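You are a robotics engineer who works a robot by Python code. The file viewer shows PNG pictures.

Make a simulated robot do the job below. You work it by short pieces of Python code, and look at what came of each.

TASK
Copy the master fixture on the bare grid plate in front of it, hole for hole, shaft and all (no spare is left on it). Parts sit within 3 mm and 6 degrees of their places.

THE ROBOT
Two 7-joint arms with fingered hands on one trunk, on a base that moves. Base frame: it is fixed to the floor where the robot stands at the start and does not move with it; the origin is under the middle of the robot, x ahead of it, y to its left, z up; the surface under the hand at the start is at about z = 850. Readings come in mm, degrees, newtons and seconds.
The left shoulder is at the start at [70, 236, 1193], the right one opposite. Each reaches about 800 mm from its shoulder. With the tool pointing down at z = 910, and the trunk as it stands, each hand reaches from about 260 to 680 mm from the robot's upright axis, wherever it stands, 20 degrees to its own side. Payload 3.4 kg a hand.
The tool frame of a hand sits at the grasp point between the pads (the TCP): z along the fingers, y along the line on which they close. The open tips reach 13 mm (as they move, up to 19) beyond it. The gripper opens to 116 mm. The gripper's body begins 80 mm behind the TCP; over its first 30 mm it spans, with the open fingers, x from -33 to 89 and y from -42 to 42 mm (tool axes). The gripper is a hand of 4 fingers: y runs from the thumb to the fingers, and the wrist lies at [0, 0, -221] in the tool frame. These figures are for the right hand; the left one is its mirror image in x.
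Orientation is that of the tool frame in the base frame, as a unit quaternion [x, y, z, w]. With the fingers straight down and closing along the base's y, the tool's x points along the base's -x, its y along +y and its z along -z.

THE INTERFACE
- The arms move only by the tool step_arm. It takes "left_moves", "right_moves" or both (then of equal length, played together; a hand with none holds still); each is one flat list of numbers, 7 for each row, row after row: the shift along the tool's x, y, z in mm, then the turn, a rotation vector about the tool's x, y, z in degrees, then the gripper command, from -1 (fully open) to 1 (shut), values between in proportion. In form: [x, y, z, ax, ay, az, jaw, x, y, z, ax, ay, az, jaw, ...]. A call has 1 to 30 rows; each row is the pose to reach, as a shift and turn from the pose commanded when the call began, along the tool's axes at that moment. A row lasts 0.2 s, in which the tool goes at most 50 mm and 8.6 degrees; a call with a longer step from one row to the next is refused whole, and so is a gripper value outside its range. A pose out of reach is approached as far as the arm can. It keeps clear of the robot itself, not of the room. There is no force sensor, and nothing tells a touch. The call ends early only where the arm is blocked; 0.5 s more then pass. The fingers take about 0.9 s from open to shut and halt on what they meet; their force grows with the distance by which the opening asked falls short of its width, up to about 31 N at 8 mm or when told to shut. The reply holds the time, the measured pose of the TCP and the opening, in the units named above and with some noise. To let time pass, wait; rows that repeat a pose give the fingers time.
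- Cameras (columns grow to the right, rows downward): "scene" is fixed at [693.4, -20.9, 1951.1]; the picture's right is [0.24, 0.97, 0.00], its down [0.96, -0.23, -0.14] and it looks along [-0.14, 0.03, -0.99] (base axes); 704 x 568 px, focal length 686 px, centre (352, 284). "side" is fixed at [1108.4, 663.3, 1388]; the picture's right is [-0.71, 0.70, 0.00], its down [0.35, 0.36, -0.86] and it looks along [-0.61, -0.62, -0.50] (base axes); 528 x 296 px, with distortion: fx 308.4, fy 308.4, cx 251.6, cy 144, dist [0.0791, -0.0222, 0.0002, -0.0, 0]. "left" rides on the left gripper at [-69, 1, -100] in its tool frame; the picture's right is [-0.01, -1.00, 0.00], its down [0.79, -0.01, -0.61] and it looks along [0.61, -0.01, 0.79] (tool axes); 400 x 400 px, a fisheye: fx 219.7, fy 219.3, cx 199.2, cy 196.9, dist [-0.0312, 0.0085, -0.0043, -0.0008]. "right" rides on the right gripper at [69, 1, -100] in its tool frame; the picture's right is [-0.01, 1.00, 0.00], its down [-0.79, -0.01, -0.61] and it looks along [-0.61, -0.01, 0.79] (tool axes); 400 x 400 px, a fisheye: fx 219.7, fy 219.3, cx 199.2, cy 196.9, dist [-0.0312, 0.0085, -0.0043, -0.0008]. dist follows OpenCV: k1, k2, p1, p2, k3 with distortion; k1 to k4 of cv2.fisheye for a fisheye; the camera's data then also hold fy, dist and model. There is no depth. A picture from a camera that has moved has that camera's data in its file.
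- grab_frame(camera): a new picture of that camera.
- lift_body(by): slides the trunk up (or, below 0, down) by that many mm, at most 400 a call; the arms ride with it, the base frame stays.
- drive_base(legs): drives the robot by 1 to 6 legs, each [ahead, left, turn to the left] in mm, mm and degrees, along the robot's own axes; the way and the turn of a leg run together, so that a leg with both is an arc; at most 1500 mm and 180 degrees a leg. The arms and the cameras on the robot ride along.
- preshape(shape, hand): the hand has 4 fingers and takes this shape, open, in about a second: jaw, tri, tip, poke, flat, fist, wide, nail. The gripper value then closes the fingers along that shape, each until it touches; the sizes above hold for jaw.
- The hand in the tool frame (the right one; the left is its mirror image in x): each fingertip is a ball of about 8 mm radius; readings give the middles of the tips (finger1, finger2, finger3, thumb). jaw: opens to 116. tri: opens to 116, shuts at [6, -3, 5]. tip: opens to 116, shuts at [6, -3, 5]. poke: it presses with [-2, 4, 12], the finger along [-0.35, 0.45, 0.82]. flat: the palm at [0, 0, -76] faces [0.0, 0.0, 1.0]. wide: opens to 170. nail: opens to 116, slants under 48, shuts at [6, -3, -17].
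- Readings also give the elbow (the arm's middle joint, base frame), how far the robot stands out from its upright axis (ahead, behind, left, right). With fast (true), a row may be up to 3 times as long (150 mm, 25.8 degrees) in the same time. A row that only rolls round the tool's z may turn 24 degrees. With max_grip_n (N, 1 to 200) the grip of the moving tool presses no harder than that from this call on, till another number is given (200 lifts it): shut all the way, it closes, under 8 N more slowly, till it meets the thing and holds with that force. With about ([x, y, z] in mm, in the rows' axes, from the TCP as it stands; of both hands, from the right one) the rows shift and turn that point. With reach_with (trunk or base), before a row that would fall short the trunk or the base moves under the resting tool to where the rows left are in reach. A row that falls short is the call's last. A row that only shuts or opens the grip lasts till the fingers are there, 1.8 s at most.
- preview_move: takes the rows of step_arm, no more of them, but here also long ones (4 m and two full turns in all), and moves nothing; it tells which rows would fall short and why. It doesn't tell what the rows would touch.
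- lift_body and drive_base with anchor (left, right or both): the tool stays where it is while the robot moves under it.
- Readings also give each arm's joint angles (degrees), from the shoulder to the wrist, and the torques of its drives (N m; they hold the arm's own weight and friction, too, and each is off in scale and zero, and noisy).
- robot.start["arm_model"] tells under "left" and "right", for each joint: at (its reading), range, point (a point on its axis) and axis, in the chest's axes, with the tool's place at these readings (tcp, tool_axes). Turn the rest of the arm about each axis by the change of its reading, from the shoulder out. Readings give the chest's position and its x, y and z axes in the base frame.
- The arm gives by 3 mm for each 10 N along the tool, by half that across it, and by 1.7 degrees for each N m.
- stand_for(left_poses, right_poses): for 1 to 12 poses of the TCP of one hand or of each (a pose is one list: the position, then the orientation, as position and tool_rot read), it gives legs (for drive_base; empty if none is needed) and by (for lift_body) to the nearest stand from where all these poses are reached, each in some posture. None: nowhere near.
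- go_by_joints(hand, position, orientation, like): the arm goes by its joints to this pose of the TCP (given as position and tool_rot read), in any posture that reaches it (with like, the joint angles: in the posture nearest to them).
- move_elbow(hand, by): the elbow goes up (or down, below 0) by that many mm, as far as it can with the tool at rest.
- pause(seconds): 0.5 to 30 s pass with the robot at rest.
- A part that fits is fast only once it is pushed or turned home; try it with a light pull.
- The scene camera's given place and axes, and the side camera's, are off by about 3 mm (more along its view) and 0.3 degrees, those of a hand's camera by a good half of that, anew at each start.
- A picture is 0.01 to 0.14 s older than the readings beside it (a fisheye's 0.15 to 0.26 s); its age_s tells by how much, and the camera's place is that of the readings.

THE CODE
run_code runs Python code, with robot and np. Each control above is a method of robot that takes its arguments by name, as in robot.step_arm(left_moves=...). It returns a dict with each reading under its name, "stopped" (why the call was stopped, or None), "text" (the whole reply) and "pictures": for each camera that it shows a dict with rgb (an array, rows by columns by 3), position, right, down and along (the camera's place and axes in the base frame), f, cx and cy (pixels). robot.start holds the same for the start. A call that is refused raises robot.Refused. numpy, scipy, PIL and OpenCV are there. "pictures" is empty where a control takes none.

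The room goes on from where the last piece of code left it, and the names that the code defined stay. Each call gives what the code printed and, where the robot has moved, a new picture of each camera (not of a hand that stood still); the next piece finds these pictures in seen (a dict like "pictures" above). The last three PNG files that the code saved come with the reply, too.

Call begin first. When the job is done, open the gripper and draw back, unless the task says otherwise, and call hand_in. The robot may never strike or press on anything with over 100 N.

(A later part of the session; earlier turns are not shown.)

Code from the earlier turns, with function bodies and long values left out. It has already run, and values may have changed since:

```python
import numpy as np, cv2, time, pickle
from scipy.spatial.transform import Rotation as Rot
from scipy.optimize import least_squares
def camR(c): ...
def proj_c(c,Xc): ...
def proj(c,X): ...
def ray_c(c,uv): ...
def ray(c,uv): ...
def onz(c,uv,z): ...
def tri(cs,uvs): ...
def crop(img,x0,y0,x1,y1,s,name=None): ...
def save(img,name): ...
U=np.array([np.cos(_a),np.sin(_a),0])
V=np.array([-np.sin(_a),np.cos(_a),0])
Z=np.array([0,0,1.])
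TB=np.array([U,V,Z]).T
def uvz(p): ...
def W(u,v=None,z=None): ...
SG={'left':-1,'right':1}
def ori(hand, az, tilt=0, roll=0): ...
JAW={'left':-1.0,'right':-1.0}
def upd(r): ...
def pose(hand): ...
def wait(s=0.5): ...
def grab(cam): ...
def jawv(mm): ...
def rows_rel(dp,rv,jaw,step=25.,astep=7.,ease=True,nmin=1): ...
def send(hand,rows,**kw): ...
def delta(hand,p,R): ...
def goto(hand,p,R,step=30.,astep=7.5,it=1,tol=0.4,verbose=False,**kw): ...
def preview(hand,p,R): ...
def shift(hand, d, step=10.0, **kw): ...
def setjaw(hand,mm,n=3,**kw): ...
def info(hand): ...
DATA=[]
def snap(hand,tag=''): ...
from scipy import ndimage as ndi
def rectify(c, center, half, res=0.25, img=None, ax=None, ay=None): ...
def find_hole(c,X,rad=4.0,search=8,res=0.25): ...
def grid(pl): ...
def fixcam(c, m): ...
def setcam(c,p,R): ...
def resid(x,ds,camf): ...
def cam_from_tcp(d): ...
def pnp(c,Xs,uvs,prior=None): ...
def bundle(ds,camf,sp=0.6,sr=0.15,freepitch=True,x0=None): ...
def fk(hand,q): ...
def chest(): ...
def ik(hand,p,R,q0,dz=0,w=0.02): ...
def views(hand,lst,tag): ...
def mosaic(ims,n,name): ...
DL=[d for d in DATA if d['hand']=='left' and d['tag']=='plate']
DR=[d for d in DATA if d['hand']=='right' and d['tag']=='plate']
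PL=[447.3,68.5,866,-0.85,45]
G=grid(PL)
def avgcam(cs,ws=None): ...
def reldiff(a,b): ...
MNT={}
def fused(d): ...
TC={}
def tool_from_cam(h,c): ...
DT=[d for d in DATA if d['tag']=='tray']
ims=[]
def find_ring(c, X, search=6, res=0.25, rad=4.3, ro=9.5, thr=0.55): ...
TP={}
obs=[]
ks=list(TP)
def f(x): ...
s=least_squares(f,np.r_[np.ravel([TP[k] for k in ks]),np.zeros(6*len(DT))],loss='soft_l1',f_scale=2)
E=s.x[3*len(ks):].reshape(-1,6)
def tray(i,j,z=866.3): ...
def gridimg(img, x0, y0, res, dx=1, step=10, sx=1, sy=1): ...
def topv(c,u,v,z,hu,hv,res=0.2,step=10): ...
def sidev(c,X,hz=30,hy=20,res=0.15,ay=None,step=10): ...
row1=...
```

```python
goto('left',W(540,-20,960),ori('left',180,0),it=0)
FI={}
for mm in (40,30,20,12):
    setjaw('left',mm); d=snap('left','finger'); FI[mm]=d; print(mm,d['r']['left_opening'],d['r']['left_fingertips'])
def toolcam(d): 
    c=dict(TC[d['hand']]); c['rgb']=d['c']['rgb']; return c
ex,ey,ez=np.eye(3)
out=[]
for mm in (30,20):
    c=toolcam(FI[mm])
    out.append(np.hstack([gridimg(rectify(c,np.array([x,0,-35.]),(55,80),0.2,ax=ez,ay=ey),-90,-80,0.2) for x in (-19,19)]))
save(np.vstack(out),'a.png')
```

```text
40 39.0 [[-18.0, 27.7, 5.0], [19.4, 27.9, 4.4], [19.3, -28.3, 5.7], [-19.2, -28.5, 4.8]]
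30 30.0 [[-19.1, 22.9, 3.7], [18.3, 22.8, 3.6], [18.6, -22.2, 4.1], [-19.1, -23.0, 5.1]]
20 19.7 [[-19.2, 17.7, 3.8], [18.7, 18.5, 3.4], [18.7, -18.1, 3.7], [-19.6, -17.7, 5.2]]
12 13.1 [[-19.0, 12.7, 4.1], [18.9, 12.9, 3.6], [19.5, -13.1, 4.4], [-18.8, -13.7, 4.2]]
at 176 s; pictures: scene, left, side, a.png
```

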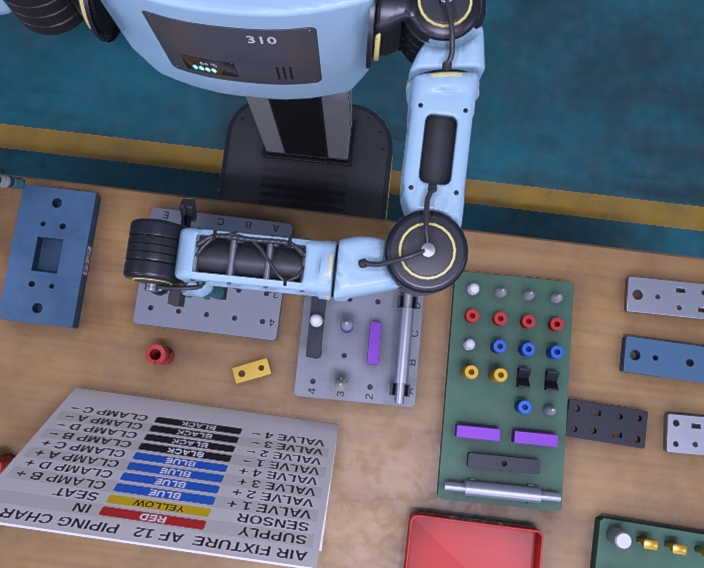

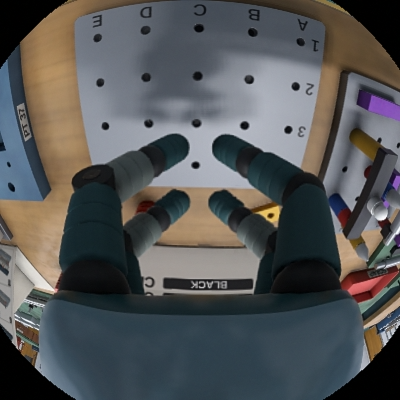

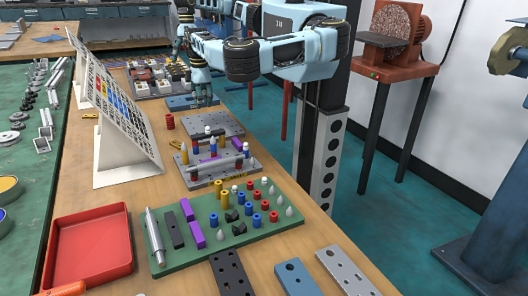

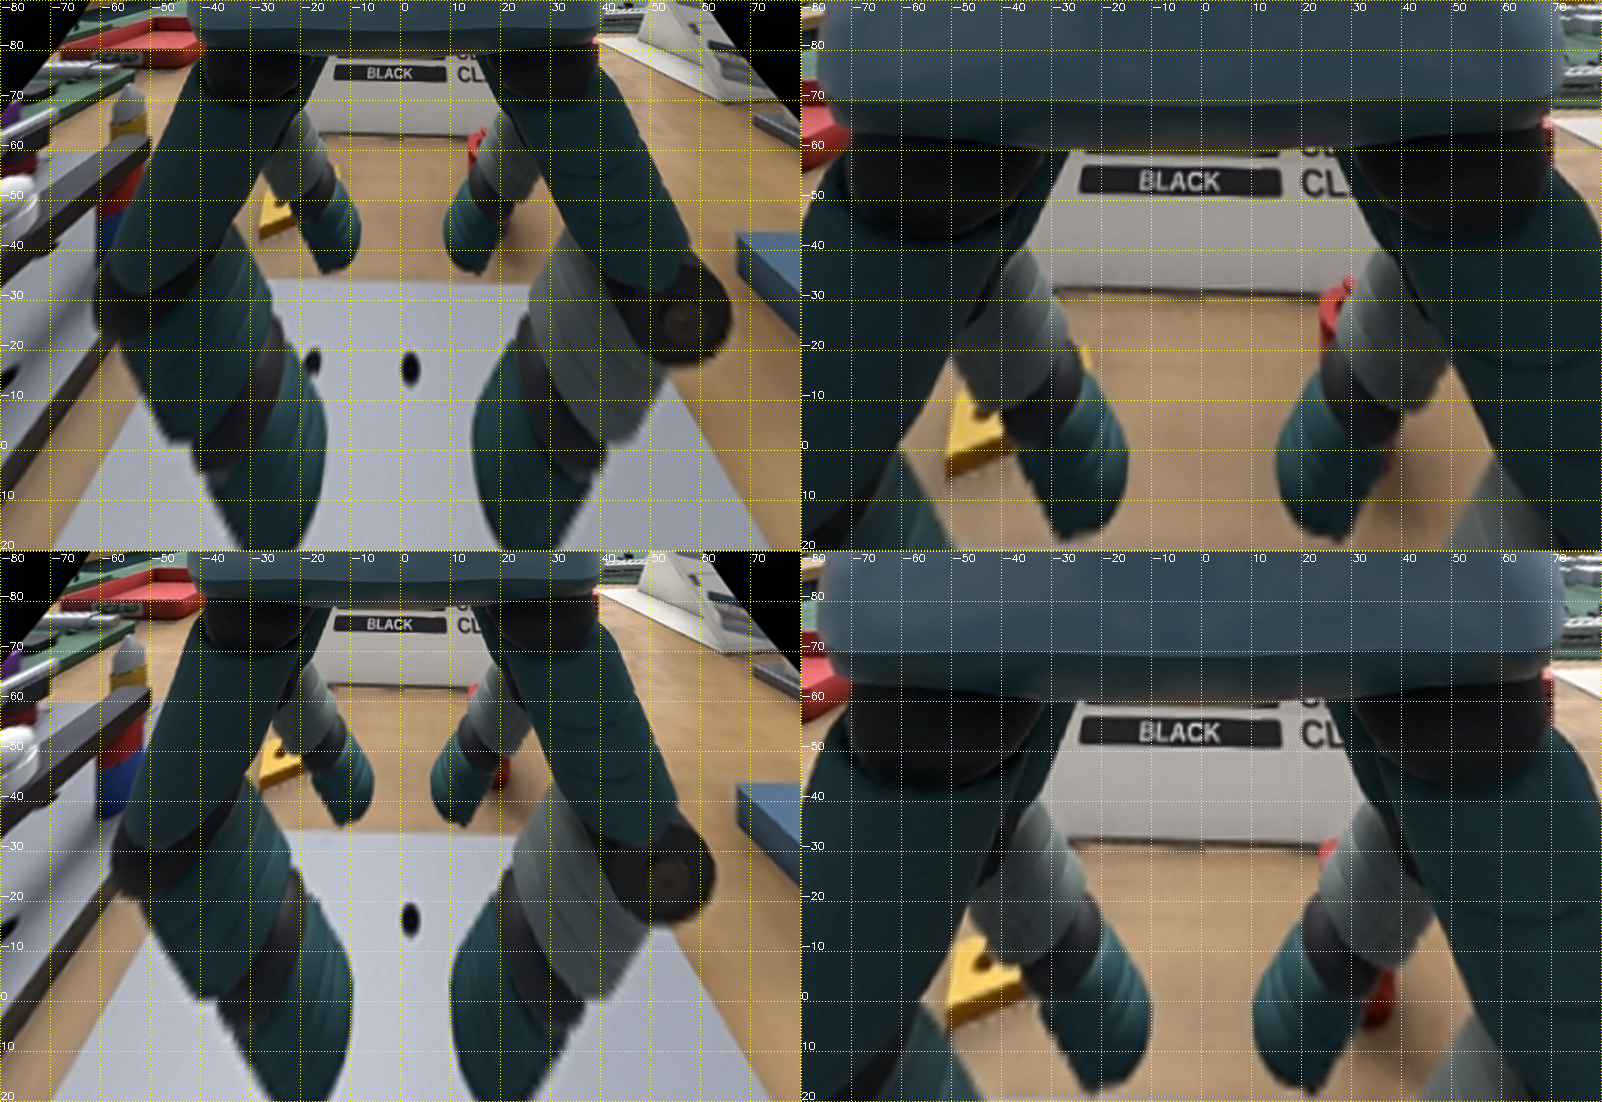

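```python
lib5=r'''
def hand_spheres(op,op2=None):
    # left-hand tool frame; front pair at x=-19 (camera side)
    op2=op if op2 is None else op2
    S=[]
    for x,o in ((-19,op),(19,op2)):
        h=o/2+8
        ch=np.array([[h,4.5,8],[h+10,-11,9],[h*0.6+36,-35,11.5],[30,-80,12]])
        for a,b,n in ((0,1,5),(1,2,6),(2,3,5)):
            for s in np.arange(n)/n:
                y,z,r=ch[a]*(1-s)+ch[b]*s
                S+= [[x,y,z,r],[x,-y,z,r]]
    for x in (-23,0,23):
        for y in (-32,-10,10,32): S.append([x,y,-86,11])
    for x in (-45,-60,-76): S.append([x,0,-96,16])
    S.append([45,0,-103,20])
    return np.array(S)
def sd_cyl(P,c,r,z0,z1):
    a=np.hypot(P[:,0]-c[0],P[:,1]-c[1])-r; b=np.maximum(z0-P[:,2],P[:,2]-z1)
    return np.hypot(np.maximum(a,0),np.maximum(b,0))+np.minimum(np.maximum(a,b),0)
def sd_box(P,c,hu,hv,z0,z1):
    q=np.stack([abs(P[:,0]-c[0])-hu,abs(P[:,1]-c[1])-hv,np.maximum(z0-P[:,2],P[:,2]-z1)],1)
    return np.linalg.norm(np.maximum(q,0),axis=1)+np.minimum(q.max(1),0)
HT=dict(R=20,B=30,Y=50,C=26,O=24,V=18,P=20,Pu=20,G=12,S=24)
def sd_part(P,kind,c):
    z=c[2]
    if kind in 'RBY': return sd_cyl(P,c,10,z,z+HT[kind])
    if kind=='C': return np.min([sd_cyl(P,c,r,z,z+h) for r,h in ((9,11),(7,16),(4.5,21),(2,26))],0)
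    if kind=='O': return np.minimum(sd_cyl(P,c,9,z,z+9),np.linalg.norm(P-(c+[0,0,16]),axis=1)-8)
    if kind=='V': return sd_box(P,c,15,9,z,z+18)
    if kind=='P': return sd_box(P,c,9,33,z,z+20)
    if kind=='Pu': return sd_box(P,c,33,9,z,z+20)
    if kind=='G': return sd_box(P,c,11,56,z,z+12)
    if kind=='S': return np.minimum(sd_box(P,c,11,58,z,z+22),sd_box(P,c,7,88,z+4,z+18))
    if kind=='master': return sd_box(P,c,105,90,z,z+90)
    if kind=='mshaft': return sd_box(P,c,95,16,z,z+50)
    if kind=='spring': return sd_cyl(P,c,15,z,z+60)
def tcp_for(pt,R,px=-19.,pz=4.5): return np.array(pt)-R@np.array([px,0,pz])
def clearance(env,pt,az,tilt,op,px=-19.,skip=(),lifts=(0,10,20,35,60),floor=False):
    R=ori('left',az,tilt); S=hand_spheres(op); Pw=(S[:,:3]@R.T+tcp_for(W(pt),R,px))@TB
    best=(1e9,None)
    Ps=np.vstack([Pw+[0,0,l] for l in lifts]); rs=np.tile(S[:,3],len(lifts))
    for k,(kind,c) in env.items():
        if k in skip: continue
        if np.hypot(*(np.array(c)-pt)[:2])>260: continue
        d=(sd_part(Ps,kind,np.array(c,float))-rs).min()
        if d<best[0]: best=(d,k)
    return best
'''
open('lib5.py','w').write(lib5); exec(lib5)
ENV={}
for k,kind,i,j in [('O0','O',0,0),('C1','C',0,1),('C2','C',0,2),('C3','C',0,3),('R0','R',1,0),('R1','R',1,1),('R2','R',1,2),('R3','R',1,3),('O2','O',2,0),('B1','B',2,1),('B2','B',2,2),('B3','B',2,3),('Y0','Y',3,0),('Y1','Y',3,1),('V2','V',3,2),('V3','V',3,3),('B4','B',4,2),('C4','C',4,3)]:
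    ENV['t'+k]=(kind,uvz(tray(i,j)))
ENV['tP0']=('P',np.array([717,417.5,866.3])); ENV['tP1']=('P',np.array([716.5,505.5,866.3])); ENV['tG']=('G',np.array([759,462,866.3])); ENV['tS']=('S',np.array([800,462,866.3]))
ENV['master']=('master',np.array([577,185,866.])); ENV['mshaft']=('mshaft',np.array([597,290,866.])); ENV['spring']=('spring',np.array([650,-81,850.]))
GH=dict(R=13,B=22,Y=38,C=8.7,O=16,V=9.5,P=12,Pu=12,G=8.5)
WD=dict(R=20,B=20,Y=20,C=18,O=16,V=18,P=18,Pu=18,G=22)
def scan(env,key,pt,kind,tilts=(0,15,25,35),azs=range(90,361,15),margin=8):
    print(key,'      ',' '.join('%4d'%a for a in azs))
    for t in tilts:
        print('   tilt %3d'%t,' '.join('%4.0f'%clearance(env,pt,a,t,WD[kind]+margin,skip=(key,))[0] for a in azs))
for k in ('tC3','tC4','tR0','tR3','tB4','tB3','tY0','tV3'):
    kind,c=ENV[k]; scan(ENV,k,c+[0,0,GH[kind]],kind)
```

```text
tC3          90  105  120  135  150  165  180  195  210  225  240  255  270  285  300  315  330  345  360
   tilt   0   -4   -6  -14  -10  -17   -8   -3   -7  -17  -11   -1   -1   -4   -2    5   12    9    3   -2
   tilt  15   -4   -3  -10   -7   -9   -7   -1   -6   -9   -7    1    1   -4   -4    1    8    5   -2   -1
   tilt  25   -4    1   -6   -3   -3   -3    1   -4   -3   -3    3    3   -4   -5   -2    5    1   -4    0
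   tilt  35   -3    4   -1    1    2    3    1   -5   -4    2    5    4   -3   -7   -5    1   -3   -6    1
tC4          90  105  120  135  150  165  180  195  210  225  240  255  270  285  300  315  330  345  360
   tilt   0   -7   -8  -17  -14  -15   -9   -9  -14  -15  -11   -2   -6   -7   -6   -2   -9  -16   -7   -9
   tilt  15   -7   -6  -16  -11   -9   -9   -8   -9   -9   -8   -4   -6   -7   -5   -0   -6   -7   -9   -8
   tilt  25   -7   -7  -13  -10   -4   -3   -7  -10   -8   -3   -6   -7   -7   -4   -2   -1   -7  -10   -8
   tilt  35   -8   -8   -8   -8   -2    2   -4  -12  -11   -3   -8   -8   -8   -4   -4   -2  -11  -12   -5
tR0          90  105  120  135  150  165  180  195  210  225  240  255  270  285  300  315  330  345  360
   tilt   0    0    2    4   -7  -14   -4   -7   -4  -14   -9  -15   -7   -7   -6  -15   -9  -14   -4   -2
   tilt  15    0    0    5   -3   -9   -2   -2   -2   -9   -5   -5   -5    0   -4   -5   -5   -9   -2   -2
   tilt  25    0   -1    2    0   -2   -3   -2    2   -2    0    1   -1    0   -1    1    0   -2    2   -2
   tilt  35    0   -2   -0    4   -2   -4   -2    3    4    5   -0   -3   -3   -3   -3    3    1    0   -2
tR3          90  105  120  135  150  165  180  195  210  225  240  255  270  285  300  315  330  345  360
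   tilt   0   -7   -6  -15  -12  -18   -7   -7   -6  -18  -12   -3   -5   -7   -5    3   -5  -12   -5   -2
   tilt  15   -8   -4   -5  -10  -15   -6   -2   -6  -15  -10   -3   -1   -7   -8   -2   -3   -9   -2   -2
   tilt  25   -7   -2   -1   -8   -9   -5   -2   -4   -9   -9   -1   -2   -7   -9   -5   -0   -5   -3   -2
   tilt  35   -5   -3   -1   -3   -3   -1   -2   -4   -3   -3   -1   -3   -5  -10   -8   -1   -2   -4   -2
tB4          90  105  120  135  150  165  180  195  210  225  240  255  270  285  300  315  330  345  360
   tilt   0  -11   -7    3   -6   -6   -6   -6   -6   -6   -6  -10   -2    0   -3  -10   -3   -4   -6  -11
   tilt  15   -4   -2    2   -0   -3    3    4    4    4    3   -2    1    0    1   -3   -1    6   -2   -4
   tilt  25    0    1    2    2   -5   -2    6    9   10    6    2    1    0   -2   -5    1    7    2    1
   tilt  35    0    0    2    5   -6   -8    1    9   11    6    2    0    0   -8   -7    4    8    6    6
tB3          90  105  120  135  150  165  180  195  210  225  240  255  270  285  300  315  330  345  360
   tilt   0    0   -6  -16  -10   -4   -3   -3   -3   -4   -4    3    1    0    1    3   -5   -6   -6   -3
   tilt  15    0   -5   -6   -6    2    1   -3   -3    2    6    3    1    0    1    2    4    3   -2   -3
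   tilt  25    0    1    0    0    5    3   -3   -4   -0    7    3    1    0    1    2    6    0   -4   -3
   tilt  35    0    1    3    6    8    4   -3   -5   -3    3    3    1    0    0    2    4   -2   -5   -3
tY0          90  105  120  135  150  165  180  195  210  225  240  255  270  285  300  315  330  345  360
   tilt   0   15   16   19   13    5   -2   -5   -3   -1  -11  -18   -7    4   -6  -18  -11   -1   -2   -5
   tilt  15   15   16   17    9    1   -5   -5   -0    1   -7  -10   -6    5   -6  -10   -8    0    0   -5
   tilt  25   15   16   14    5   -2   -6   -5    2    3   -4   -4   -3    6   -3   -4   -4    2    2   -5
   tilt  35   15   16   11    2   -5   -8   -4    3    5    2    2    3   -1    3    2    2    5    4   -4
tV3          90  105  120  135  150  165  180  195  210  225  240  255  270  285  300  315  330  345  360
   tilt   0   -9  -12  -16  -13  -14   -7   -8   -6  -14   -7    3   -6   -9   -6   -3  -12  -17   -8   -8
   tilt  15   -8   -9   -7   -7  -10   -3   -2   -2  -10   -5   -3   -9   -8   -1   -4  -11  -16   -7   -2
   tilt  25   -7  -10   -8   -2   -6   -0   -2   -3   -6   -2   -7  -10   -8   -4   -3  -10  -12   -6   -2
   tilt  35   -4  -11  -11   -3   -1   -2   -3   -4   -3   -2  -11  -11   -5   -5   -3   -7   -7   -4   -3
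at 176 s; pictures: none, as the robot has not moved
```

```python
Gu={k:uvz(v) for k,v in G.items()}
def up(k,h): return Gu[k]+[0,0,h]
TG={'E1c':('C',up('E1',0),[]),'A1r':('R',up('A1',0),[]),'D1r':('R',up('D1',0),[]),'C3r':('R',up('C3',0),[]),
 'E2b':('B',up('E2',0),[]),'B4b':('B',up('B4',0),[]),'A3y':('Y',up('A3',0),[]),'D4y':('Y',up('D4',0),[]),
 'BC2':('P',(Gu['B2']+Gu['C2'])/2,[]),'E34':('Pu',(Gu['E3']+Gu['E4'])/2,[]),
 'A1v':('V',up('A1',20),['A1r']),'D1v':('V',up('D1',20),['D1r']),'C3b':('B',up('C3',20),['C3r']),'B4r':('R',up('B4',30),['B4b']),
 'E2o':('O',up('E2',30),['E2b']),'A3c':('C',up('A3',50),['A3y']),'C3c':('C',up('C3',50),['C3b']),
 'shaft':('S',(Gu['A1']+Gu['D1'])/2+[0,0,25],['A1v','D1v']),'bridge':('G',up('C4',50),['B4r','D4y']),'C4o':('O',up('C4',62),['bridge'])}
WD.update(V=30,S=22); GH.update(S=12,V=11,Y=40,R=13,B=23)
FIX={k:ENV[k] for k in ('master','mshaft','spring')}
TK=[k for k in ENV if k[0]=='t']; GK=list(TG)
TILTS=[0,10,20,30,40]
def table(key,kind,c,others,azs):
    out={}
    two=kind in('P','Pu','G','S')
    S=hand_spheres(WD[kind]+7)
    for t in ([0] if two else TILTS):
        for az in azs:
            R=ori('left',az,t); Pw=(S[:,:3]@R.T+tcp_for(W(c+[0,0,GH[kind]]),R,0 if two else -19))@TB
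            lifts=(0,10,22,40); Ps=np.vstack([Pw+[0,0,l] for l in lifts]); rs=np.tile(S[:,3],len(lifts))
            d=[(sd_part(Ps,o[0],o[1])-rs).min() if k!=key else 99 for k,o in others.items()]
            f=min((sd_part(Ps,o[0],o[1])-rs).min() for o in FIX.values())
            out[t,az]=(np.array(d),f)
    return out
t0=time.time()
PT={}; QT={}
for k in TK:
    kind,c=ENV[k]; azs=[270] if kind in('V','P','G','S') else range(110,411,5)
    PT[k]=table(k,kind,c,{q:ENV[q] for q in TK},azs)
def below(k):
    s=set(TG[k][2])
    for q in list(s): s|=below(q)
    return s
for k in GK:
    kind,c,_=TG[k]; azs=[270,90] if kind in('V','P','G','S') else [180] if kind=='Pu' else range(60,311,10)
    QT[k]=table(k,kind,c,{q:TG[q][:2] for q in GK},azs)
    for v in QT[k].values():
        for q in below(k):
            if np.hypot(*(TG[q][1]-c)[:2])<5: v[0][GK.index(q)]=99
print(time.time()-t0)
def pack(T):
    out={}
    for t in set(k[0] for k in T):
        ks=[k for k in T if k[0]==t]; out[t]=([k[1] for k in ks],np.array([np.r_[T[k][0],T[k][1]] for k in ks]))
    return out
PTp={k:pack(v) for k,v in PT.items()}; QTp={k:pack(v) for k,v in QT.items()}
from functools import lru_cache
@lru_cache(None)
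def bestpick(k,rem):
    m=np.array([q in rem for q in TK]+[True]); return {t:(lambda d:(d.max(),a[d.argmax()]))(D[:,m].min(1)) for t,(a,D) in PTp[k].items()}
@lru_cache(None)
def bestplace(k,done):
    m=np.array([q in done for q in GK]+[True]); return {t:(lambda d:(d.max(),a[d.argmax()]))(D[:,m].min(1)) for t,(a,D) in QTp[k].items()}
def cost(d): return np.exp(-(d-3)/2.0)
def search(rem0,done0,width=400,first=None):
    beam=[(0,frozenset(rem0),frozenset(done0),[])]
    for step in range(len(GK)-len(done0)):
        nx={}
        for cs,rem,done,hist in beam:
            for g in GK:
                if g in done or any(q not in done for q in TG[g][2]): continue
                if first and step<len(first) and g!=first[step]: continue
                bq=bestplace(g,done)
                for k in rem:
                    if ENV[k][0]!=TG[g][0][0]: continue
                    bp=bestpick(k,rem)
                    c,t=min((cost(bp[t][0])+cost(bq[t][0])+0.002*abs(t-20),t) for t in bp)
                    key=(rem-{k},done|{g})
                    if key not in nx or nx[key][0]>cs+c: nx[key]=(cs+c,key[0],key[1],hist+[(k,g,t,bp[t],bq[t])])
        beam=sorted(nx.values(),key=lambda x:x[0])[:width]
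    return beam[0]
b=search(TK,[],1500); print(time.time()-t0,b[0])
for k,g,t,p,q in b[3]: print(k,g,'tilt',t,'pick %.1f az %d'%p,'place %.1f az %d'%q)
```

```text
20.53841280937195
40.46715998649597 12798.724834101129
tC3 E1c tilt 10 pick 11.4 az 320 place 145.2 az 180
tB3 E2b tilt 40 pick 10.1 az 145 place 34.0 az 180
tR3 C3r tilt 20 pick 18.9 az 280 place 52.4 az 270
tY0 A3y tilt 0 pick 20.1 az 120 place 16.2 az 90
tB4 B4b tilt 30 pick 12.4 az 210 place 16.9 az 310
tB2 C3b tilt 40 pick 10.1 az 145 place 38.9 az 220
tO0 E2o tilt 20 pick 11.7 az 400 place 42.8 az 180
tC2 A3c tilt 0 pick 12.9 az 320 place 17.1 az 90
tR2 D1r tilt 20 pick 18.9 az 280 place 24.6 az 290
tR0 A1r tilt 0 pick 13.2 az 410 place 14.6 az 90
tR1 B4r tilt 20 pick 10.6 az 360 place 13.1 az 180
tP1 E34 tilt 0 pick 1.0 az 270 place 20.6 az 180
tC4 C3c tilt 20 pick 18.5 az 190 place 43.2 az 60
tY1 D4y tilt 20 pick 20.0 az 215 place 21.8 az 100
tV3 D1v tilt 20 pick 27.6 az 270 place 19.2 az 270
tV2 A1v tilt 0 pick 24.8 az 270 place 14.8 az 90
tS shaft tilt 0 pick -1.9 az 270 place 23.6 az 270
tP0 BC2 tilt 0 pick 0.6 az 270 place -15.9 az 270
tG bridge tilt 0 pick 99.0 az 270 place 8.2 az 270
tO2 C4o tilt 20 pick 20.0 az 110 place 26.1 az 150
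at 176 s; pictures: none, as the robot has not moved
```

```python
def search(rem0,done0,width=400,first=None,ban=()):
    beam=[(0,frozenset(rem0),frozenset(done0),[],0)]
    base={k:(min(v[0] for v in bestpick(k,frozenset({k,'tG'})).values()) if ENV[k][0] in 'PS' else 99) for k in TK}
    for step in range(len(GK)-len(done0)):
        nx={}
        for cs,rem,done,hist,_ in beam:
            for g in GK:
                if g in done or any(q not in done for q in TG[g][2]): continue
                if first and step<len(first) and g!=first[step]: continue
                bq=bestplace(g,done); d2=done|{g}
                h=sum(cost(max(v[0] for v in bestplace(q,d2).values())) for q in GK if q not in d2)
                for k in rem:
                    if ENV[k][0]!=TG[g][0][0]: continue
                    bp=bestpick(k,rem)
                    c,t=min((cost(bp[t][0])-cost(base[k])+cost(bq[t][0])+0.003*abs(t-20)*(len(bp)>1),t) for t in bp if t not in ban)
                    key=(rem-{k},d2)
                    if key not in nx or nx[key][0]>cs+c: nx[key]=(cs+c,key[0],key[1],hist+[(k,g,t,bp[t],bq[t])],h)
        beam=sorted(nx.values(),key=lambda x:x[0]+x[4])[:width]
    return beam[0]
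b=search(TK,[],1200,first=['B4b','BC2'],ban=(40,)); print(b[0])
for k,g,t,p,q in b[3]: print(k,g,'tilt',t,'pick %.1f az %d'%p,'place %.1f az %d'%q)
```

```text
0.9696345925383182
tB3 B4b tilt 20 pick 8.1 az 225 place 29.8 az 270
tP0 BC2 tilt 0 pick 0.6 az 270 place 27.1 az 270
tY1 A3y tilt 0 pick 13.6 az 230 place 9.3 az 90
tC3 A3c tilt 10 pick 11.4 az 320 place 10.8 az 90
tR3 D1r tilt 20 pick 18.9 az 280 place 37.2 az 60
tC2 E1c tilt 10 pick 11.4 az 320 place 31.2 az 90
tB2 E2b tilt 20 pick 8.1 az 225 place 31.6 az 170
tR2 C3r tilt 20 pick 18.9 az 280 place 13.6 az 150
tO0 E2o tilt 20 pick 11.7 az 400 place 40.8 az 180
tR0 A1r tilt 0 pick 13.2 az 410 place 8.1 az 70
tR1 B4r tilt 20 pick 10.6 az 360 place 15.9 az 140
tB4 C3b tilt 20 pick 10.1 az 345 place 20.6 az 60
tP1 E34 tilt 0 pick 1.0 az 270 place 20.6 az 180
tC4 C3c tilt 20 pick 18.5 az 190 place 34.6 az 60
tV3 D1v tilt 20 pick 27.6 az 270 place 18.2 az 270
tV2 A1v tilt 0 pick 24.8 az 270 place 5.9 az 90
tS shaft tilt 0 pick -1.9 az 270 place 13.7 az 270
tY0 D4y tilt 20 pick 34.4 az 170 place 21.8 az 100
tG bridge tilt 0 pick 99.0 az 270 place 8.2 az 270
tO2 C4o tilt 20 pick 20.0 az 110 place 26.1 az 150
at 176 s; pictures: none, as the robot has not moved
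```

```python
HOLES=set(G)
def locate(d,feats,verbose=False):
    # feats: list of (name,X,kind)
    c=fused(d); d['cf']=c
    for rep,srch in enumerate((4,1.5)):
        Xs=[];uvs=[];nm=[]
        for k,X,kind in feats:
            uv=proj(c,X)[0]
            if np.hypot(uv[0]-200,uv[1]-197)>235 or uv[1]>290: continue
            dd=X-c['position']
            if -dd[2]/np.linalg.norm(dd)<0.3: continue
            h=find_hole(c,X,rad=4.15,search=srch) if kind=='h' else find_ring(c,X,search=srch,rad=4.15)
            if h and h['rms']<0.25 and 3.6<h['r']<4.8: Xs.append(X);uvs.append(h['uv']);nm.append(k)
        if len(Xs)<2: d['cp']=d['cf']; d['n']=0; d['rms']=0; d['m']=np.zeros(6); d['used']=[]; return d['cf']
        Xs=np.array(Xs);uvs=np.array(uvs)
        c,m,rms=pnp(d['cf'],Xs,uvs,prior=(0.8,0.12))
        e=np.linalg.norm(proj(c,Xs)-uvs,axis=1); ok=e<0.6
        if ok.sum()>=2 and not ok.all(): c,m,rms=pnp(d['cf'],Xs[ok],uvs[ok],prior=(0.8,0.12))
    d['cp']=c; d['n']=int(ok.sum()); d['rms']=rms; d['m']=m; d['used']=[n for n,o in zip(nm,ok) if o]
    if verbose: print('  pnp n',d['n'],'rms %.2f'%rms,m)
    return c
RINGS={}
def platefeats(): return [(k,G[k],'h') for k in HOLES]+[(k,X,'r') for k,X in RINGS.items()]
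def look(hand='left',feats=None,verbose=False):
    d=snap(hand,'look'); c=locate(d,platefeats() if feats is None else feats,verbose); d['p'],d['R']=tool_from_cam(hand,c); return d
goto('left',tcp_for(W(515,-20,925),ori('left',200,20)),ori('left',200,20),it=0); setjaw('left',28)
d0=look(verbose=True)
for mv in [(0,0,0),(0.5,0,0),(0.5,0,0),(-1,0,0),(0,0.5,0),(0,1,0),(0,-1.5,0),(0,0,-0.5),(0,0,-10),(0,0,-10),(0,0,20),(3,-2,0),(-0.3,0.3,0)]:
    shift('left',mv); d1=look()
    print(mv,'pnp',uvz(d1['p']-d0['p']),np.degrees(Rot.from_matrix(d1['R']@d0['R'].T).as_rotvec())@TB,'tcp',uvz(np.array(d1['r']['left_position'])-d0['r']['left_position']),d1['n']); d0=d1
```

```text
pnp n 16 rms 0.08 [ 0.1  -1.18 -0.71 -0.09 -0.04  0.  ]
(0, 0, 0) pnp [-0.01  0.   -0.  ] [-0.01  0.    0.  ] tcp [0. 0. 0.] 16
(0.5, 0, 0) pnp [0.9  0.03 0.49] [-0.01 -0.02 -0.  ] tcp [ 0.47 -1.    0.5 ] 16
(0.5, 0, 0) pnp [-0.12  0.9  -0.58] [-0.01  0.06  0.  ] tcp [0.11 1.74 0.2 ] 15
(-1, 0, 0) pnp [-1.12 -0.2   0.51] [-0.01 -0.   -0.  ] tcp [0.06 0.13 0.6 ] 16
(0, 0.5, 0) pnp [0.03 0.03 0.01] [ 0. -0.  0.] tcp [-0.03  0.09  0.  ] 16
(0, 1, 0) pnp [-0.   -0.01  0.01] [-0.  0. -0.] tcp [ 0.03 -0.09  0.  ] 16
(0, -1.5, 0) pnp [ 0.98 -1.03 -0.52] [ 0.02 -0.02  0.  ] tcp [-1.02 -1.01 -0.1 ] 16
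(0, 0, -0.5) pnp [-0.18 -0.22 -0.1 ] [-0.01 -0.02 -0.02] tcp [-0.12 -0.26 -0.4 ] 16
(0, 0, -10) pnp [ -0.3    0.58 -10.15] [-0.02 -0.01 -0.03] tcp [  0.65   1.73 -10.3 ] 13
(0, 0, -10) pnp [  0.56   0.02 -10.13] [0.   0.01 0.03] tcp [  0.51  -1.41 -10.2 ] 15
(0, 0, 20) pnp [-0.92 -1.08 20.3 ] [ 0.03 -0.03  0.02] tcp [-1.9  -0.91 20.9 ] 15
(3, -2, 0) pnp [ 2.88 -0.86 -0.69] [-0.03  0.08 -0.01] tcp [ 4.7  -0.63 -1.6 ] 15
(-0.3, 0.3, 0) pnp [0.1  0.07 0.02] [-0.   -0.01 -0.  ] tcp [0.09 0.03 0.  ] 15
at 192 s; pictures: scene, left, side
```

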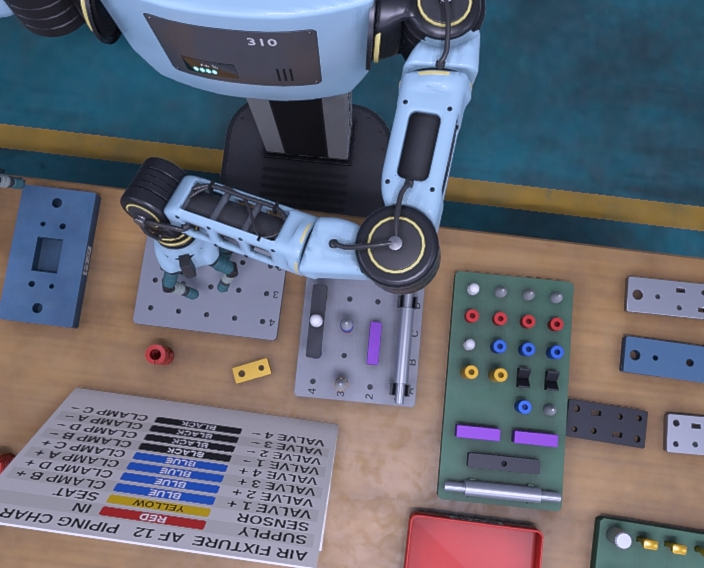

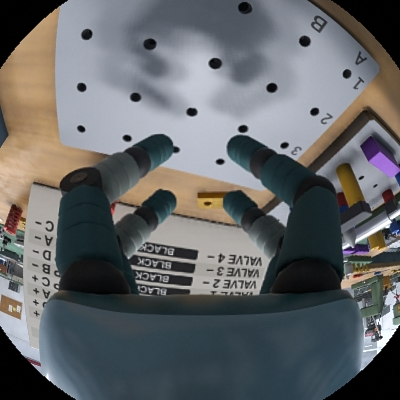

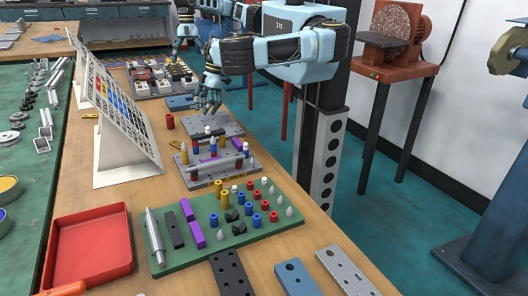

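```python
lib6=r'''
CMD={}
def sync(hand):
    p,R=pose(hand); CMD[hand]=dict(p=p,R=R,P=1.0,Q=0.3**2)
def kupd(hand,p,R,sp,sr):
    c=CMD[hand]; k=c['P']/(c['P']+sp**2); c['p']=c['p']+k*(p-c['p']); c['P']*=1-k
    k=c['Q']/(c['Q']+sr**2); c['R']=c['R']@Rot.from_rotvec(k*Rot.from_matrix(c['R'].T@R).as_rotvec()).as_matrix(); c['Q']*=1-k
def send(hand,rows,**kw):
    r=upd(robot.step_arm(**{hand+'_moves':[float(x) for row in rows for x in row]},**kw))
    c=CMD[hand]; l=np.array(rows[-1],float)
    c['p']=c['p']+c['R']@l[:3]; c['R']=c['R']@Rot.from_rotvec(np.radians(l[3:6])).as_matrix()
    L=np.linalg.norm(l[:3]); A=np.linalg.norm(l[3:6]); c['P']+=(0.006*L)**2+(0.02*A)**2+0.02; c['Q']+=(0.001*L)**2+(0.005*A)**2+0.0005
    r['bad']=bool(r.get('stopped')) or 'short' in r['text']
    if r['bad']:
        print('NOTE:',[l for l in r['text'].split('\n') if 'short' in l or 'stop' in l or 'block' in l]); sync(hand)
    elif L>60 or A>20:
        p,R=pose(hand)
        if np.linalg.norm(p-c['p'])>6: print('far off',p-c['p'])
        kupd(hand,p,R,1.0,0.2)
    return r
def delta(hand,p,R):
    c=CMD[hand]; return c['R'].T@(p-c['p']), np.degrees(Rot.from_matrix(c['R'].T@R).as_rotvec())
def goto(hand,p,R=None,step=30.,astep=7.5,**kw):
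    kw.pop('it',None); kw.pop('verbose',None)
    p=np.array(p,float); R=CMD[hand]['R'] if R is None else R
    for k in range(4):
        dp,rv=delta(hand,p,R); rows=rows_rel(dp,rv,JAW[hand],step,astep)
        r=send(hand,rows[:30],**kw)
        if r['bad']: raise RuntimeError('move not completed')
        if len(rows)<=30: break
    return True
def shift(hand,d,step=10.,**kw):
    return goto(hand,CMD[hand]['p']+W(d),None,step=step,**kw)
def az_of(hand,R):
    y=R[:,1]*-SG[hand]; y=uvz(y); return (np.degrees(np.arctan2(y[1],y[0]))+0)
def travel(hand,pt,az,tilt,px=-19.,zs=1010,step=35.):
    # pinch point up to zs, over to pt (az unwrapped from the present one), then down
    c=CMD[hand]; az0,t0,px0=c['ang']; p0=uvz(c['p']+c['R']@[px0,0,4.5]); pt=np.array(pt,float)
    z=max(zs,pt[2])
    if p0[2]<z-1: goto(hand,c['p']+[0,0,z-p0[2]],step=20); p0[2]=z
    p1=np.array([pt[0],pt[1],z]); n=int(np.ceil(max(np.linalg.norm(p1-p0)/step,np.hypot(az-az0,tilt-t0)/7.0,1)))
    w=np.ones(n+2); w[0]=w[-1]=0.35; w[1]=w[-2]=0.7; ss=np.cumsum(w)/w.sum()
    Ps=[]
    for s in ss:
        R=ori(hand,az0+(az-az0)*s,t0+(tilt-t0)*s); Ps.append((tcp_for(W(p0+(p1-p0)*s),R,px0+(px-px0)*s),R))
    ch=[Ps[i:i+22] for i in range(0,len(Ps),22)]
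    for P_ in ch:
        rows=[list(np.r_[delta(hand,p,R)])+[JAW[hand]] for p,R in P_]
        if np.linalg.norm(rows[0][3:6])>8.4 or np.linalg.norm(rows[0][:3])>49: rows=[list(np.array(rows[0][:6])/2)+[JAW[hand]]]+rows
        pv=robot.preview_move(**{hand+'_moves':[float(x) for r in rows for x in r]})['text']
        if 'every row' not in pv: raise RuntimeError(pv)
        r=send(hand,rows)
        if r['bad']: raise RuntimeError('move not completed')
    CMD[hand]['ang']=(az,tilt,px)
    R=ori(hand,az,tilt); goto(hand,tcp_for(W(pt),R,px),R,step=20)
def pinch_to(pt,step=10.,R=None):
    az,t,px=CMD['left']['ang']; R=ori('left',az,t) if R is None else R
    goto('left',tcp_for(W(pt),R,px),R,step=step)
'''
open('lib6.py','w').write(lib6); exec(lib6)
_sync=sync
def sync(hand):
    a=CMD.get(hand,{}).get('ang'); _sync(hand); CMD[hand]['ang']=a
sync('left'); sync('right'); CMD['left']['ang']=(200,20,-19.)
TRAYH={}
def trayfeats():
    f=[(k,X,'r') for k,X in TP.items() if 't'+k in ENV]
    return f+[(k,X,'h') for k,X in TRAYH.items()]
def look(hand='left',feats=None,verbose=True,free=True):
    d=snap(hand,'look')
    if feats is None: feats=trayfeats() if pose(hand)[0]@V>300 else platefeats()
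    c=locate(d,feats); d['p'],d['R']=tool_from_cam(hand,c)
    e=uvz(d['p']-CMD[hand]['p'])
    if free: kupd(hand,d['p'],d['R'],0.5 if d['n']>=3 else 0.8,0.1)
    if verbose and hand=='left':
        px=CMD[hand]['ang'][2]; d['pinch']=uvz(d['p']+d['R']@[px,0,4.5])
        print('  look n',d['n'],'rms %.2f'%d['rms'],'pinch',d['pinch'],'off cmd',e,'open',d['r']['left_opening'])
    return d
def draw(d,X,col=(255,255,0),s=3,img=None):
    img=crop(d['c']['rgb'],0,0,400,400,s) if img is None else img
    for uv in proj(d['cp'],X): cv2.circle(img,(int((uv[0]+.5)*s*8-4),int((uv[1]+.5)*s*8-4)),8,col,-1,cv2.LINE_AA,3)
    return img
def circ(X,r,n=24): 
    th=np.arange(n)*2*np.pi/n; return np.array(X)+r*(np.cos(th)[:,None]*U+np.sin(th)[:,None]*V)
key='tB4'; kind,c0=ENV[key]; gp=c0+[0,0,GH[kind]]
print(gp,clearance(ENV,gp,210,25,28,skip=(key,)),clearance(ENV,gp,210,30,28,skip=(key,)))
travel('left',gp+[0,0,55],210,30); d=look(); info('left')
pinch_to(gp+[0,0,22]); d=look()
im=draw(d,np.vstack([circ(TP['B4'],10),circ(W(c0),10)])); save(im[100:900,200:1000],'a.png')
```

```text
[670.55 483.14 889.3 ] (np.float64(11.059493946146517), 'tP1') (np.float64(12.481312563917468), 'tV2')
  look n 3 rms 0.03 pinch [673.08 483.61 942.93] off cmd [ 0.73  0.83 -0.5 ] open 29.2
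left uvz [686.29 489.44 955.9 ] open 29.2 joints [87.4, 80.3, -96.9, 106.4, 59.8, -65.8, -25.9] elbow [ 304.  542. 1200.]
  look n 4 rms 0.18 pinch [668.28 483.38 911.25] off cmd [-2.24  0.24 -0.08] open 29.2
at 203 s; pictures: scene, left, side, a.png
```

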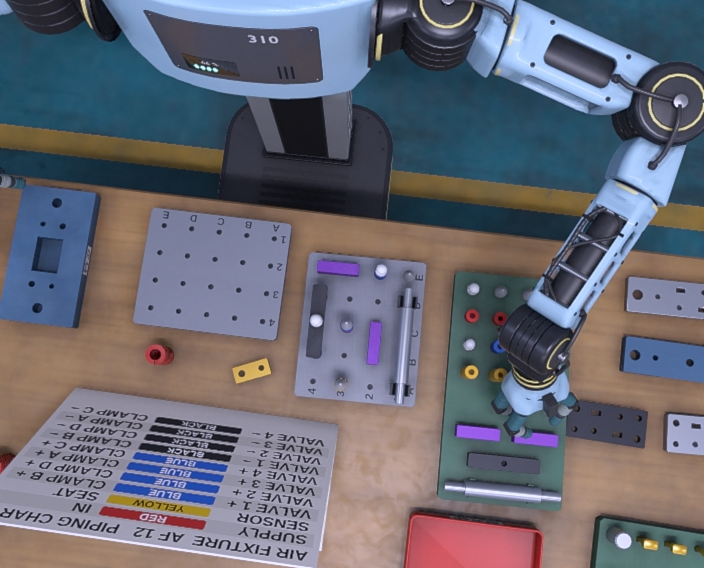

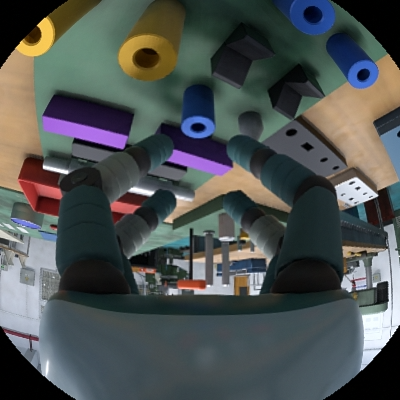

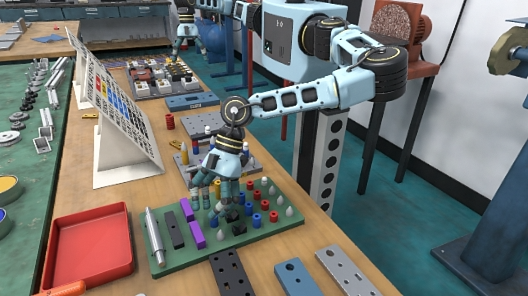

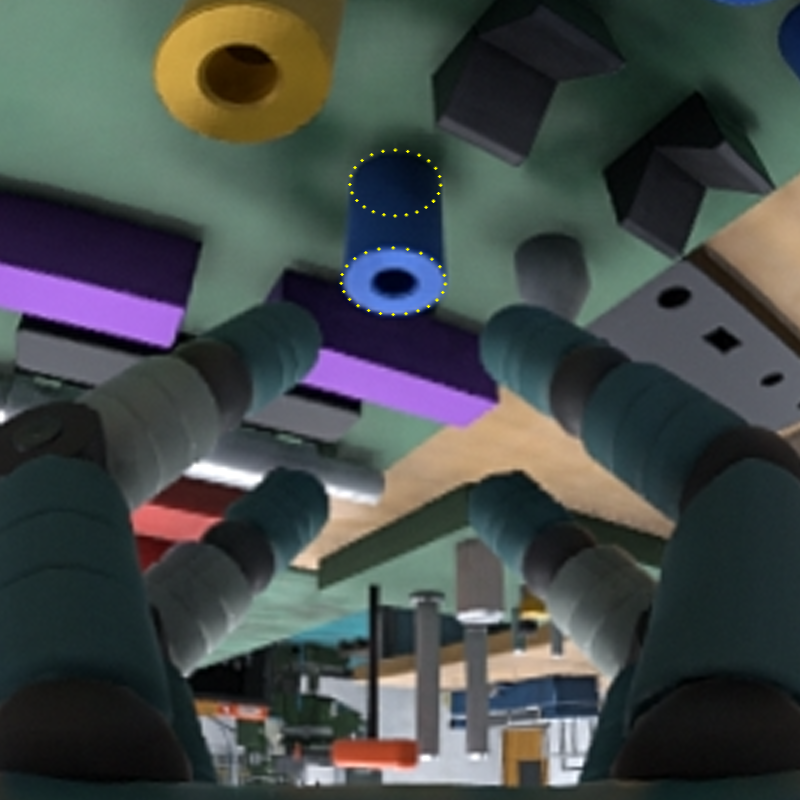

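```python
lib7=r'''
DIM=dict(cr=9.,ch=10.,ct=26.,ctr=1.5,orr=9.,oh=8.,ob=8.,oz=16.,P=(9,32.5,20),G=(11,55,12),V=(15,9,18,12),S=(11,57.5,7,87.5),peg=(3.6,10))
def _circle(r,z,C,mode,n=None):
    n=n or max(16,int(r*4)); th=np.arange(n)*2*np.pi/n; N=np.stack([np.cos(th),np.sin(th),0*th],1)
    P=N*r+[0,0,z]; T=np.stack([-np.sin(th),np.cos(th),0*th],1); f=((C-P)*N).sum(1)/np.linalg.norm(C-P,axis=1)
    m=np.ones(n,bool) if mode=='all' else f>0.05 if mode=='near' else f<-0.05
    return P[m],T[m]
def _frustum(r0,z0,r1,z1,C,ds=1.5):
    k=(r1-r0)/(z1-z0); rho=np.hypot(C[0],C[1]); a=np.arctan2(C[1],C[0]); q=(r0+k*(C[2]-z0))/max(rho,1e-6)
    if abs(q)>0.97: return np.zeros((0,3)),np.zeros((0,3))
    Ps=[];Ts=[]
    for s in (1,-1):
        th=a+s*np.arccos(q); N=np.array([np.cos(th),np.sin(th),0]); A=N*r0+[0,0,z0]; B=N*r1+[0,0,z1]; p,t=_seg(A,B,ds); Ps.append(p);Ts.append(t)
    return np.vstack(Ps),np.vstack(Ts)
def _seg(A,B,ds=1.5):
    A=np.array(A,float);B=np.array(B,float); L=np.linalg.norm(B-A); n=max(2,int(L/ds)); s=np.linspace(min(1.2/L,.4),1-min(1.2/L,.4),n)
    return A+s[:,None]*(B-A),np.tile((B-A)/L,(n,1))
def _sphere(r,z,C,n=32):
    O=np.array([0,0,z]); d=C-O; D=np.linalg.norm(d); d=d/D; a=np.cross(d,[0,0,1.]); a/=np.linalg.norm(a); b=np.cross(a,d)
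    th=np.arange(n)*2*np.pi/n; rr=r*np.sqrt(1-(r/D)**2)
    return O+d*r*r/D+rr*(np.cos(th)[:,None]*a+np.sin(th)[:,None]*b), -np.sin(th)[:,None]*a+np.cos(th)[:,None]*b
def _box(hu,hv,h,C,cr=0):
    out=[]; fx={s:s*C[0]>hu+3 for s in(1,-1)}; fy={s:s*C[1]>hv+3 for s in(1,-1)}; top=C[2]>h; bot=C[2]<0
    for s in (1,-1):
        if top or fx[s]: out.append(_seg([s*hu,-hv+cr,h],[s*hu,hv-cr,h],2.5))
        if top or fy[s]: out.append(_seg([-hu+cr,s*hv,h],[hu-cr,s*hv,h]))
        if fx[s] or bot: out.append(_seg([s*hu,-hv+cr,0],[s*hu,hv-cr,0],2.5))
        if fy[s] or bot: out.append(_seg([-hu+cr,s*hv,0],[hu-cr,s*hv,0]))
        for q in (1,-1):
            if (fx[s] or fy[q]) and not cr: out.append(_seg([s*hu,q*hv,0],[s*hu,q*hv,h]))
    return out
def part_edges(kind,C,bottom=True):
    # C camera centre in the part frame (origin: middle of the underside; axes u,v,z)
    E=[]; D=DIM
    if kind in 'RBY':
        h=HT[kind]; E=[_circle(10,h,C,'all' if C[2]>h else 'near'),_frustum(10,0,10,h,C)]
        if bottom: E.append(_circle(10,0,C,'near'))
    elif kind=='C':
        E=[_frustum(D['cr'],0,D['cr'],D['ch'],C),_frustum(D['cr'],D['ch'],D['ctr'],D['ct'],C)]
        if bottom: E.append(_circle(D['cr'],0,C,'near'))
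    elif kind=='O':
        p,t=_sphere(D['ob'],D['oz'],C); m=p[:,2]>D['oz']-2; E=[(p[m],t[m]),_frustum(D['orr'],0,D['orr'],D['oh'],C)]
        if bottom: E.append(_circle(D['orr'],0,C,'near'))
    elif kind in('P','G'): E=_box(*D[kind],C,cr=3 if kind=='G' else 0)
    elif kind=='Pu': E=_box(D['P'][1],D['P'][0],D['P'][2],C)
    elif kind=='V':
        a,b,h,dp=D['V']; pr=[(-a,0),(-a,h),(-dp,h),(0,h-dp),(dp,h),(a,h),(a,0)]
        for s in (1,-1):
            near=s*C[1]>b
            for i in range(6):
                (x0,z0),(x1,z1)=pr[i],pr[i+1]; n=np.array([-(z1-z0),0,x1-x0]); vis=n@(C-[x0,0,z0])>0
                if (near or vis) and i not in(1,4): E.append(_seg([x0,s*b,z0],[x1,s*b,z1]))
            if near and bottom: E.append(_seg([-a,s*b,0],[a,s*b,0]))
            E.append(_seg([s*a,-b,h],[s*a,b,h]))
            if s*C[0]>a+3 and bottom: E.append(_seg([s*a,-b,0],[s*a,b,0]))
    elif kind=='S':
        r1,l1,r2,l2=D['S']; M=np.array([[1,0,0],[0,0,1],[0,-1,0.]]); C2=M.T@C
        E2=[_frustum(r1,-l1,r1,l1,C2,3),_frustum(r2,-l2,r2,-l1,C2),_frustum(r2,l1,r2,l2,C2)]
        for r,l in((r1,l1),(r2,l2)):
            for s in (1,-1): E2.append(_circle(r,s*l,C2,'all' if s*C2[2]>l else 'near'))
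        E=[(p@M.T,t@M.T) for p,t in E2]
    elif kind=='h': E=[_circle(4.15,0,C,'all',20)]
    return np.vstack([e[0] for e in E]),np.vstack([e[1] for e in E])
def hand_occ(hand,c,X,op,op2=None,grow=1.5):
    p,R=tool_from_cam(hand,c); S=hand_spheres(op,op2).copy(); S=S[:-4]
    if hand=='right': S[:,0]*=-1
    O=S[:,:3]@R.T+p-c['position']; d=X-c['position']; L=np.linalg.norm(d,axis=1); d=d/L[:,None]
    t=d@O.T; perp=np.sqrt(np.maximum((O**2).sum(1)[None]-t**2,0))
    return ((perp<S[:,3]+grow)&(t<L[:,None]+12)&(t>0)).any(1)
def env_occ(c,X,env,skip):
    d=c['position']-X; d/=np.linalg.norm(d,axis=1)[:,None]; ts=np.arange(4,110,4.)
    Ps=((X[:,None]+d[:,None]*ts[None,:,None]).reshape(-1,3))@TB; occ=np.zeros(len(X),bool); x0=uvz(X.mean(0))
    for k,(kind,cc) in env.items():
        if k in skip or kind in('master','mshaft','spring') or np.hypot(*(cc-x0)[:2])>140: continue
        occ|=(sd_part(Ps,kind,cc).reshape(len(X),-1)<0.8).any(1)
    return occ
def edge_search(c,X,T,rng=3.,minmag=5.):
    uv=proj(c,X); t=proj(c,X+0.3*T)-uv; tl=np.linalg.norm(t,axis=1)+1e-9; t/=tl[:,None]; n=np.stack([-t[:,1],t[:,0]],1)
    s=np.arange(-rng-1.5,rng+1.51,0.25); img=c.setdefault('_f',None)
    img=c['rgb'].astype(np.float32); H,Wd=img.shape[:2]; pr=0
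    for o in (-0.8,0,0.8):
        q=(uv[:,None]+n[:,None]*s[None,:,None]+t[:,None]*o).astype(np.float32)
        pr=pr+cv2.remap(img,q[...,0],q[...,1],cv2.INTER_CUBIC)/3
    g=np.linalg.norm(ndi.gaussian_filter1d(pr,1.5,axis=1,order=1,mode='nearest'),axis=2)*4
    w=np.exp(-0.5*(s/(rng*0.9))**2)*(abs(s)<=rng); pk=np.zeros_like(g,bool); pk[:,1:-1]=(g[:,1:-1]>=g[:,:-2])&(g[:,1:-1]>=g[:,2:])
    i=np.clip((np.sqrt(g)*w*pk).argmax(1),1,len(s)-2); ar=np.arange(len(X)); a,b,cc=g[ar,i-1],g[ar,i],g[ar,i+1]
    off=s[i]+0.25*np.clip(0.5*(a-cc)/(a-2*b+cc-1e-9),-1,1)
    ok=(b>minmag)&pk[ar,i]&(abs(off)<=rng)&(uv[:,0]>5)&(uv[:,0]<Wd-5)&(uv[:,1]>5)&(uv[:,1]<H-5)&(tl>0.12)
    if c.get('model')=='fisheye': ok&=np.hypot(uv[:,0]-200,uv[:,1]-197)<230
    return uv+n*off[:,None],n,np.clip(b/30,0.2,1)*ok,off
def world_edges(c,kind,o,Rp,bottom=True):
    Pp,Tp=part_edges(kind,Rp.T@(c['position']-o),bottom); return Pp@Rp.T+o,Tp@Rp.T,Pp
def yawR(a): return Rot.from_euler('z',a,degrees=True).as_matrix()@TB
def fit_cam(d,items,env,c0=None,prior=(0.8,0.12),rngs=(4,2.5,1.5),skip=(),op=None):
    hand=d['hand']; cf=fused(d); c=cf if c0 is None else c0; op=d['r'][hand+'_opening'] if op is None else op; Xs=[];Ts=[]
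    for k,kind,o,Rp in items:
        uv=proj(c,o)[0]
        if not(-60<uv[0]<460 and -60<uv[1]<300) or np.linalg.norm(o-c['position'])>330: continue
        X,T,_=world_edges(c,kind,o,Rp,bottom=False if kind in 'RBYCO' else True)
        if not len(X): continue
        m=~env_occ(c,X,env,(k,))&~hand_occ(hand,c,X,op); Xs.append(X[m]);Ts.append(T[m])
    X=np.vstack(Xs);T=np.vstack(Ts); m=reldiff(cf,c)
    for rng in rngs:
        q,n,w,_=edge_search(fixcam(cf,m),X,T,rng); ok=w>0
        f=lambda m:np.r_[((proj(fixcam(cf,m),X[ok])-q[ok])*n[ok]).sum(1)*w[ok]/0.5,m[:3]/prior[0],m[3:]/prior[1]]
        s=least_squares(f,m,loss='cauchy',f_scale=1.0 if rng<2 else 2.0); m=s.x
    c=fixcam(cf,m); e=((proj(c,X[ok])-q[ok])*n[ok]).sum(1)
    return c,dict(X=X[ok],q=q[ok],e=e,m=m,med=np.median(abs(e)))
def fit_part(cams,kind,o,Rp,occ,free=(1,1,1,1,1,0),sp=2.,sr=4.,rngs=(5,3,1.5),bottom=True):
    # cams: list of cameras; occ: list of functions X->bool mask
    free=np.array(free,float); x=np.zeros(6)
    pos=lambda x:(o+Rp@x[:3],Rp@Rot.from_rotvec(np.radians(x[3:])).as_matrix())
    sig=np.r_[np.ones(3)*sp,np.ones(3)*sr]*np.where(free>0,free,1e-3)
    for rng in rngs:
        o1,R1=pos(x); ob=[]
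        for c,oc in zip(cams,occ):
            X,T,Pp=world_edges(c,kind,o1,R1,bottom); q,n,w,_=edge_search(c,X,T,rng); ok=(w>0)&~oc(X); ob.append((c,Pp[ok],q[ok],n[ok],w[ok]))
        def f(x):
            o1,R1=pos(x); return np.concatenate([((proj(c,Pp@R1.T+o1)-q)*n).sum(1)*w/0.4 for c,Pp,q,n,w in ob]+[x/sig])
        s=least_squares(f,x,loss='cauchy',f_scale=1.0 if rng<2 else 2.5,x_scale=np.minimum(sig,1)); x=s.x
    o1,R1=pos(x); e=np.concatenate([((proj(c,Pp@R1.T+o1)-q)*n).sum(1) for c,Pp,q,n,w in ob])
    sd=np.sqrt(np.diag(np.linalg.inv(s.jac.T@s.jac+1e-6*np.eye(6))))
    return o1,R1,dict(x=x,sd=sd,n=len(e),med=np.median(abs(e)) if len(e) else 9,q=[b[2] for b in ob],X=[b[1]@R1.T+o1 for b in ob])
def dots(img,uvs,col,s,x0=0,y0=0,r=1):
    for uv in uvs: cv2.circle(img,(int(((uv[0]-x0+.5)*s-.5)*8),int(((uv[1]-y0+.5)*s-.5)*8)),8*r,col,-1,cv2.LINE_AA,3)
    return img
def zoom(c,X,half=60,s=6,pts=(),gamma=0.75):
    uv=proj(c,X)[0]; H,Wd=c['rgb'].shape[:2]; x0=int(np.clip(uv[0]-half,0,Wd-2*half)); y0=int(np.clip(uv[1]-half,0,H-2*half))
    img=crop((255*(c['rgb']/255.)**gamma).astype(np.uint8),x0,y0,x0+2*half,y0+2*half,s)
    for P_,col in pts:
        if len(P_): dots(img,proj(c,P_) if np.shape(P_)[1]==3 else P_,col,s,x0,y0)
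    return img
'''
open('lib7.py','w').write(lib7); exec(lib7)
TYAW=0.45
def tray_items(kinds='RBY'): return [(k,v[0],W(v[1]),yawR(TYAW)) for k,v in ENV.items() if k[0]=='t' and v[0] in kinds]+[(k,'h',X,TB) for k,X in TRAYH.items()]
for dd in DT+DATA[-2:]:
    c,inf=fit_cam(dd,tray_items(),ENV); print(len(inf['e']),round(inf['med'],2),inf['m'],'vs ring',uvz(c['position']-dd['cp']['position'])); dd['ce']=c
print([uvz(tool_from_cam('left',dd['ce'])[0]+tool_from_cam('left',dd['ce'])[1]@[-19,0,4.5]) for dd in DATA[-2:]])
im=crop(d['c']['rgb'],0,0,400,200,4); dots(im,proj(c,inf['X']),(255,255,0),4); save(im,'a.png')
```

```text
581 0.28 [-0.01  0.38  0.09 -0.05  0.05 -0.06] vs ring [-0.12 -0.03 -0.09]
795 0.35 [ 0. -0. -0.  0.  0.  0.] vs ring [ 0.38 -0.11  0.05]
565 0.4 [ 0. -0.  0.  0.  0.  0.] vs ring [-0.06 -0.25  0.67]
75 0.34 [-0.  0.  0. -0. -0. -0.] vs ring [-0.15  0.38  0.05]
514 0.21 [ 0.  0.  0. -0.  0.  0.] vs ring [ 0.74 -0.19  0.34]
596 0.28 [ 0. -0. -0.  0.  0.  0.] vs ring [ 0.18  0.17 -0.06]
780 0.29 [-0. -0. -0. -0. -0. -0.] vs ring [-0.17  0.1  -0.12]
601 0.31 [-0. -0. -0.  0. -0. -0.] vs ring [-0.46 -0.03 -0.83]
197 0.57 [ 0.  0.  0. -0.  0.  0.] vs ring [ 0.17 -0.71  0.3 ]
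208 0.71 [-0.  0.  0. -0. -0. -0.] vs ring [-0.87  0.11  0.28]
[array([673.12, 482.97, 943.13]), array([667.24, 483.76, 911.52])]
at 203 s; pictures: a.png
```

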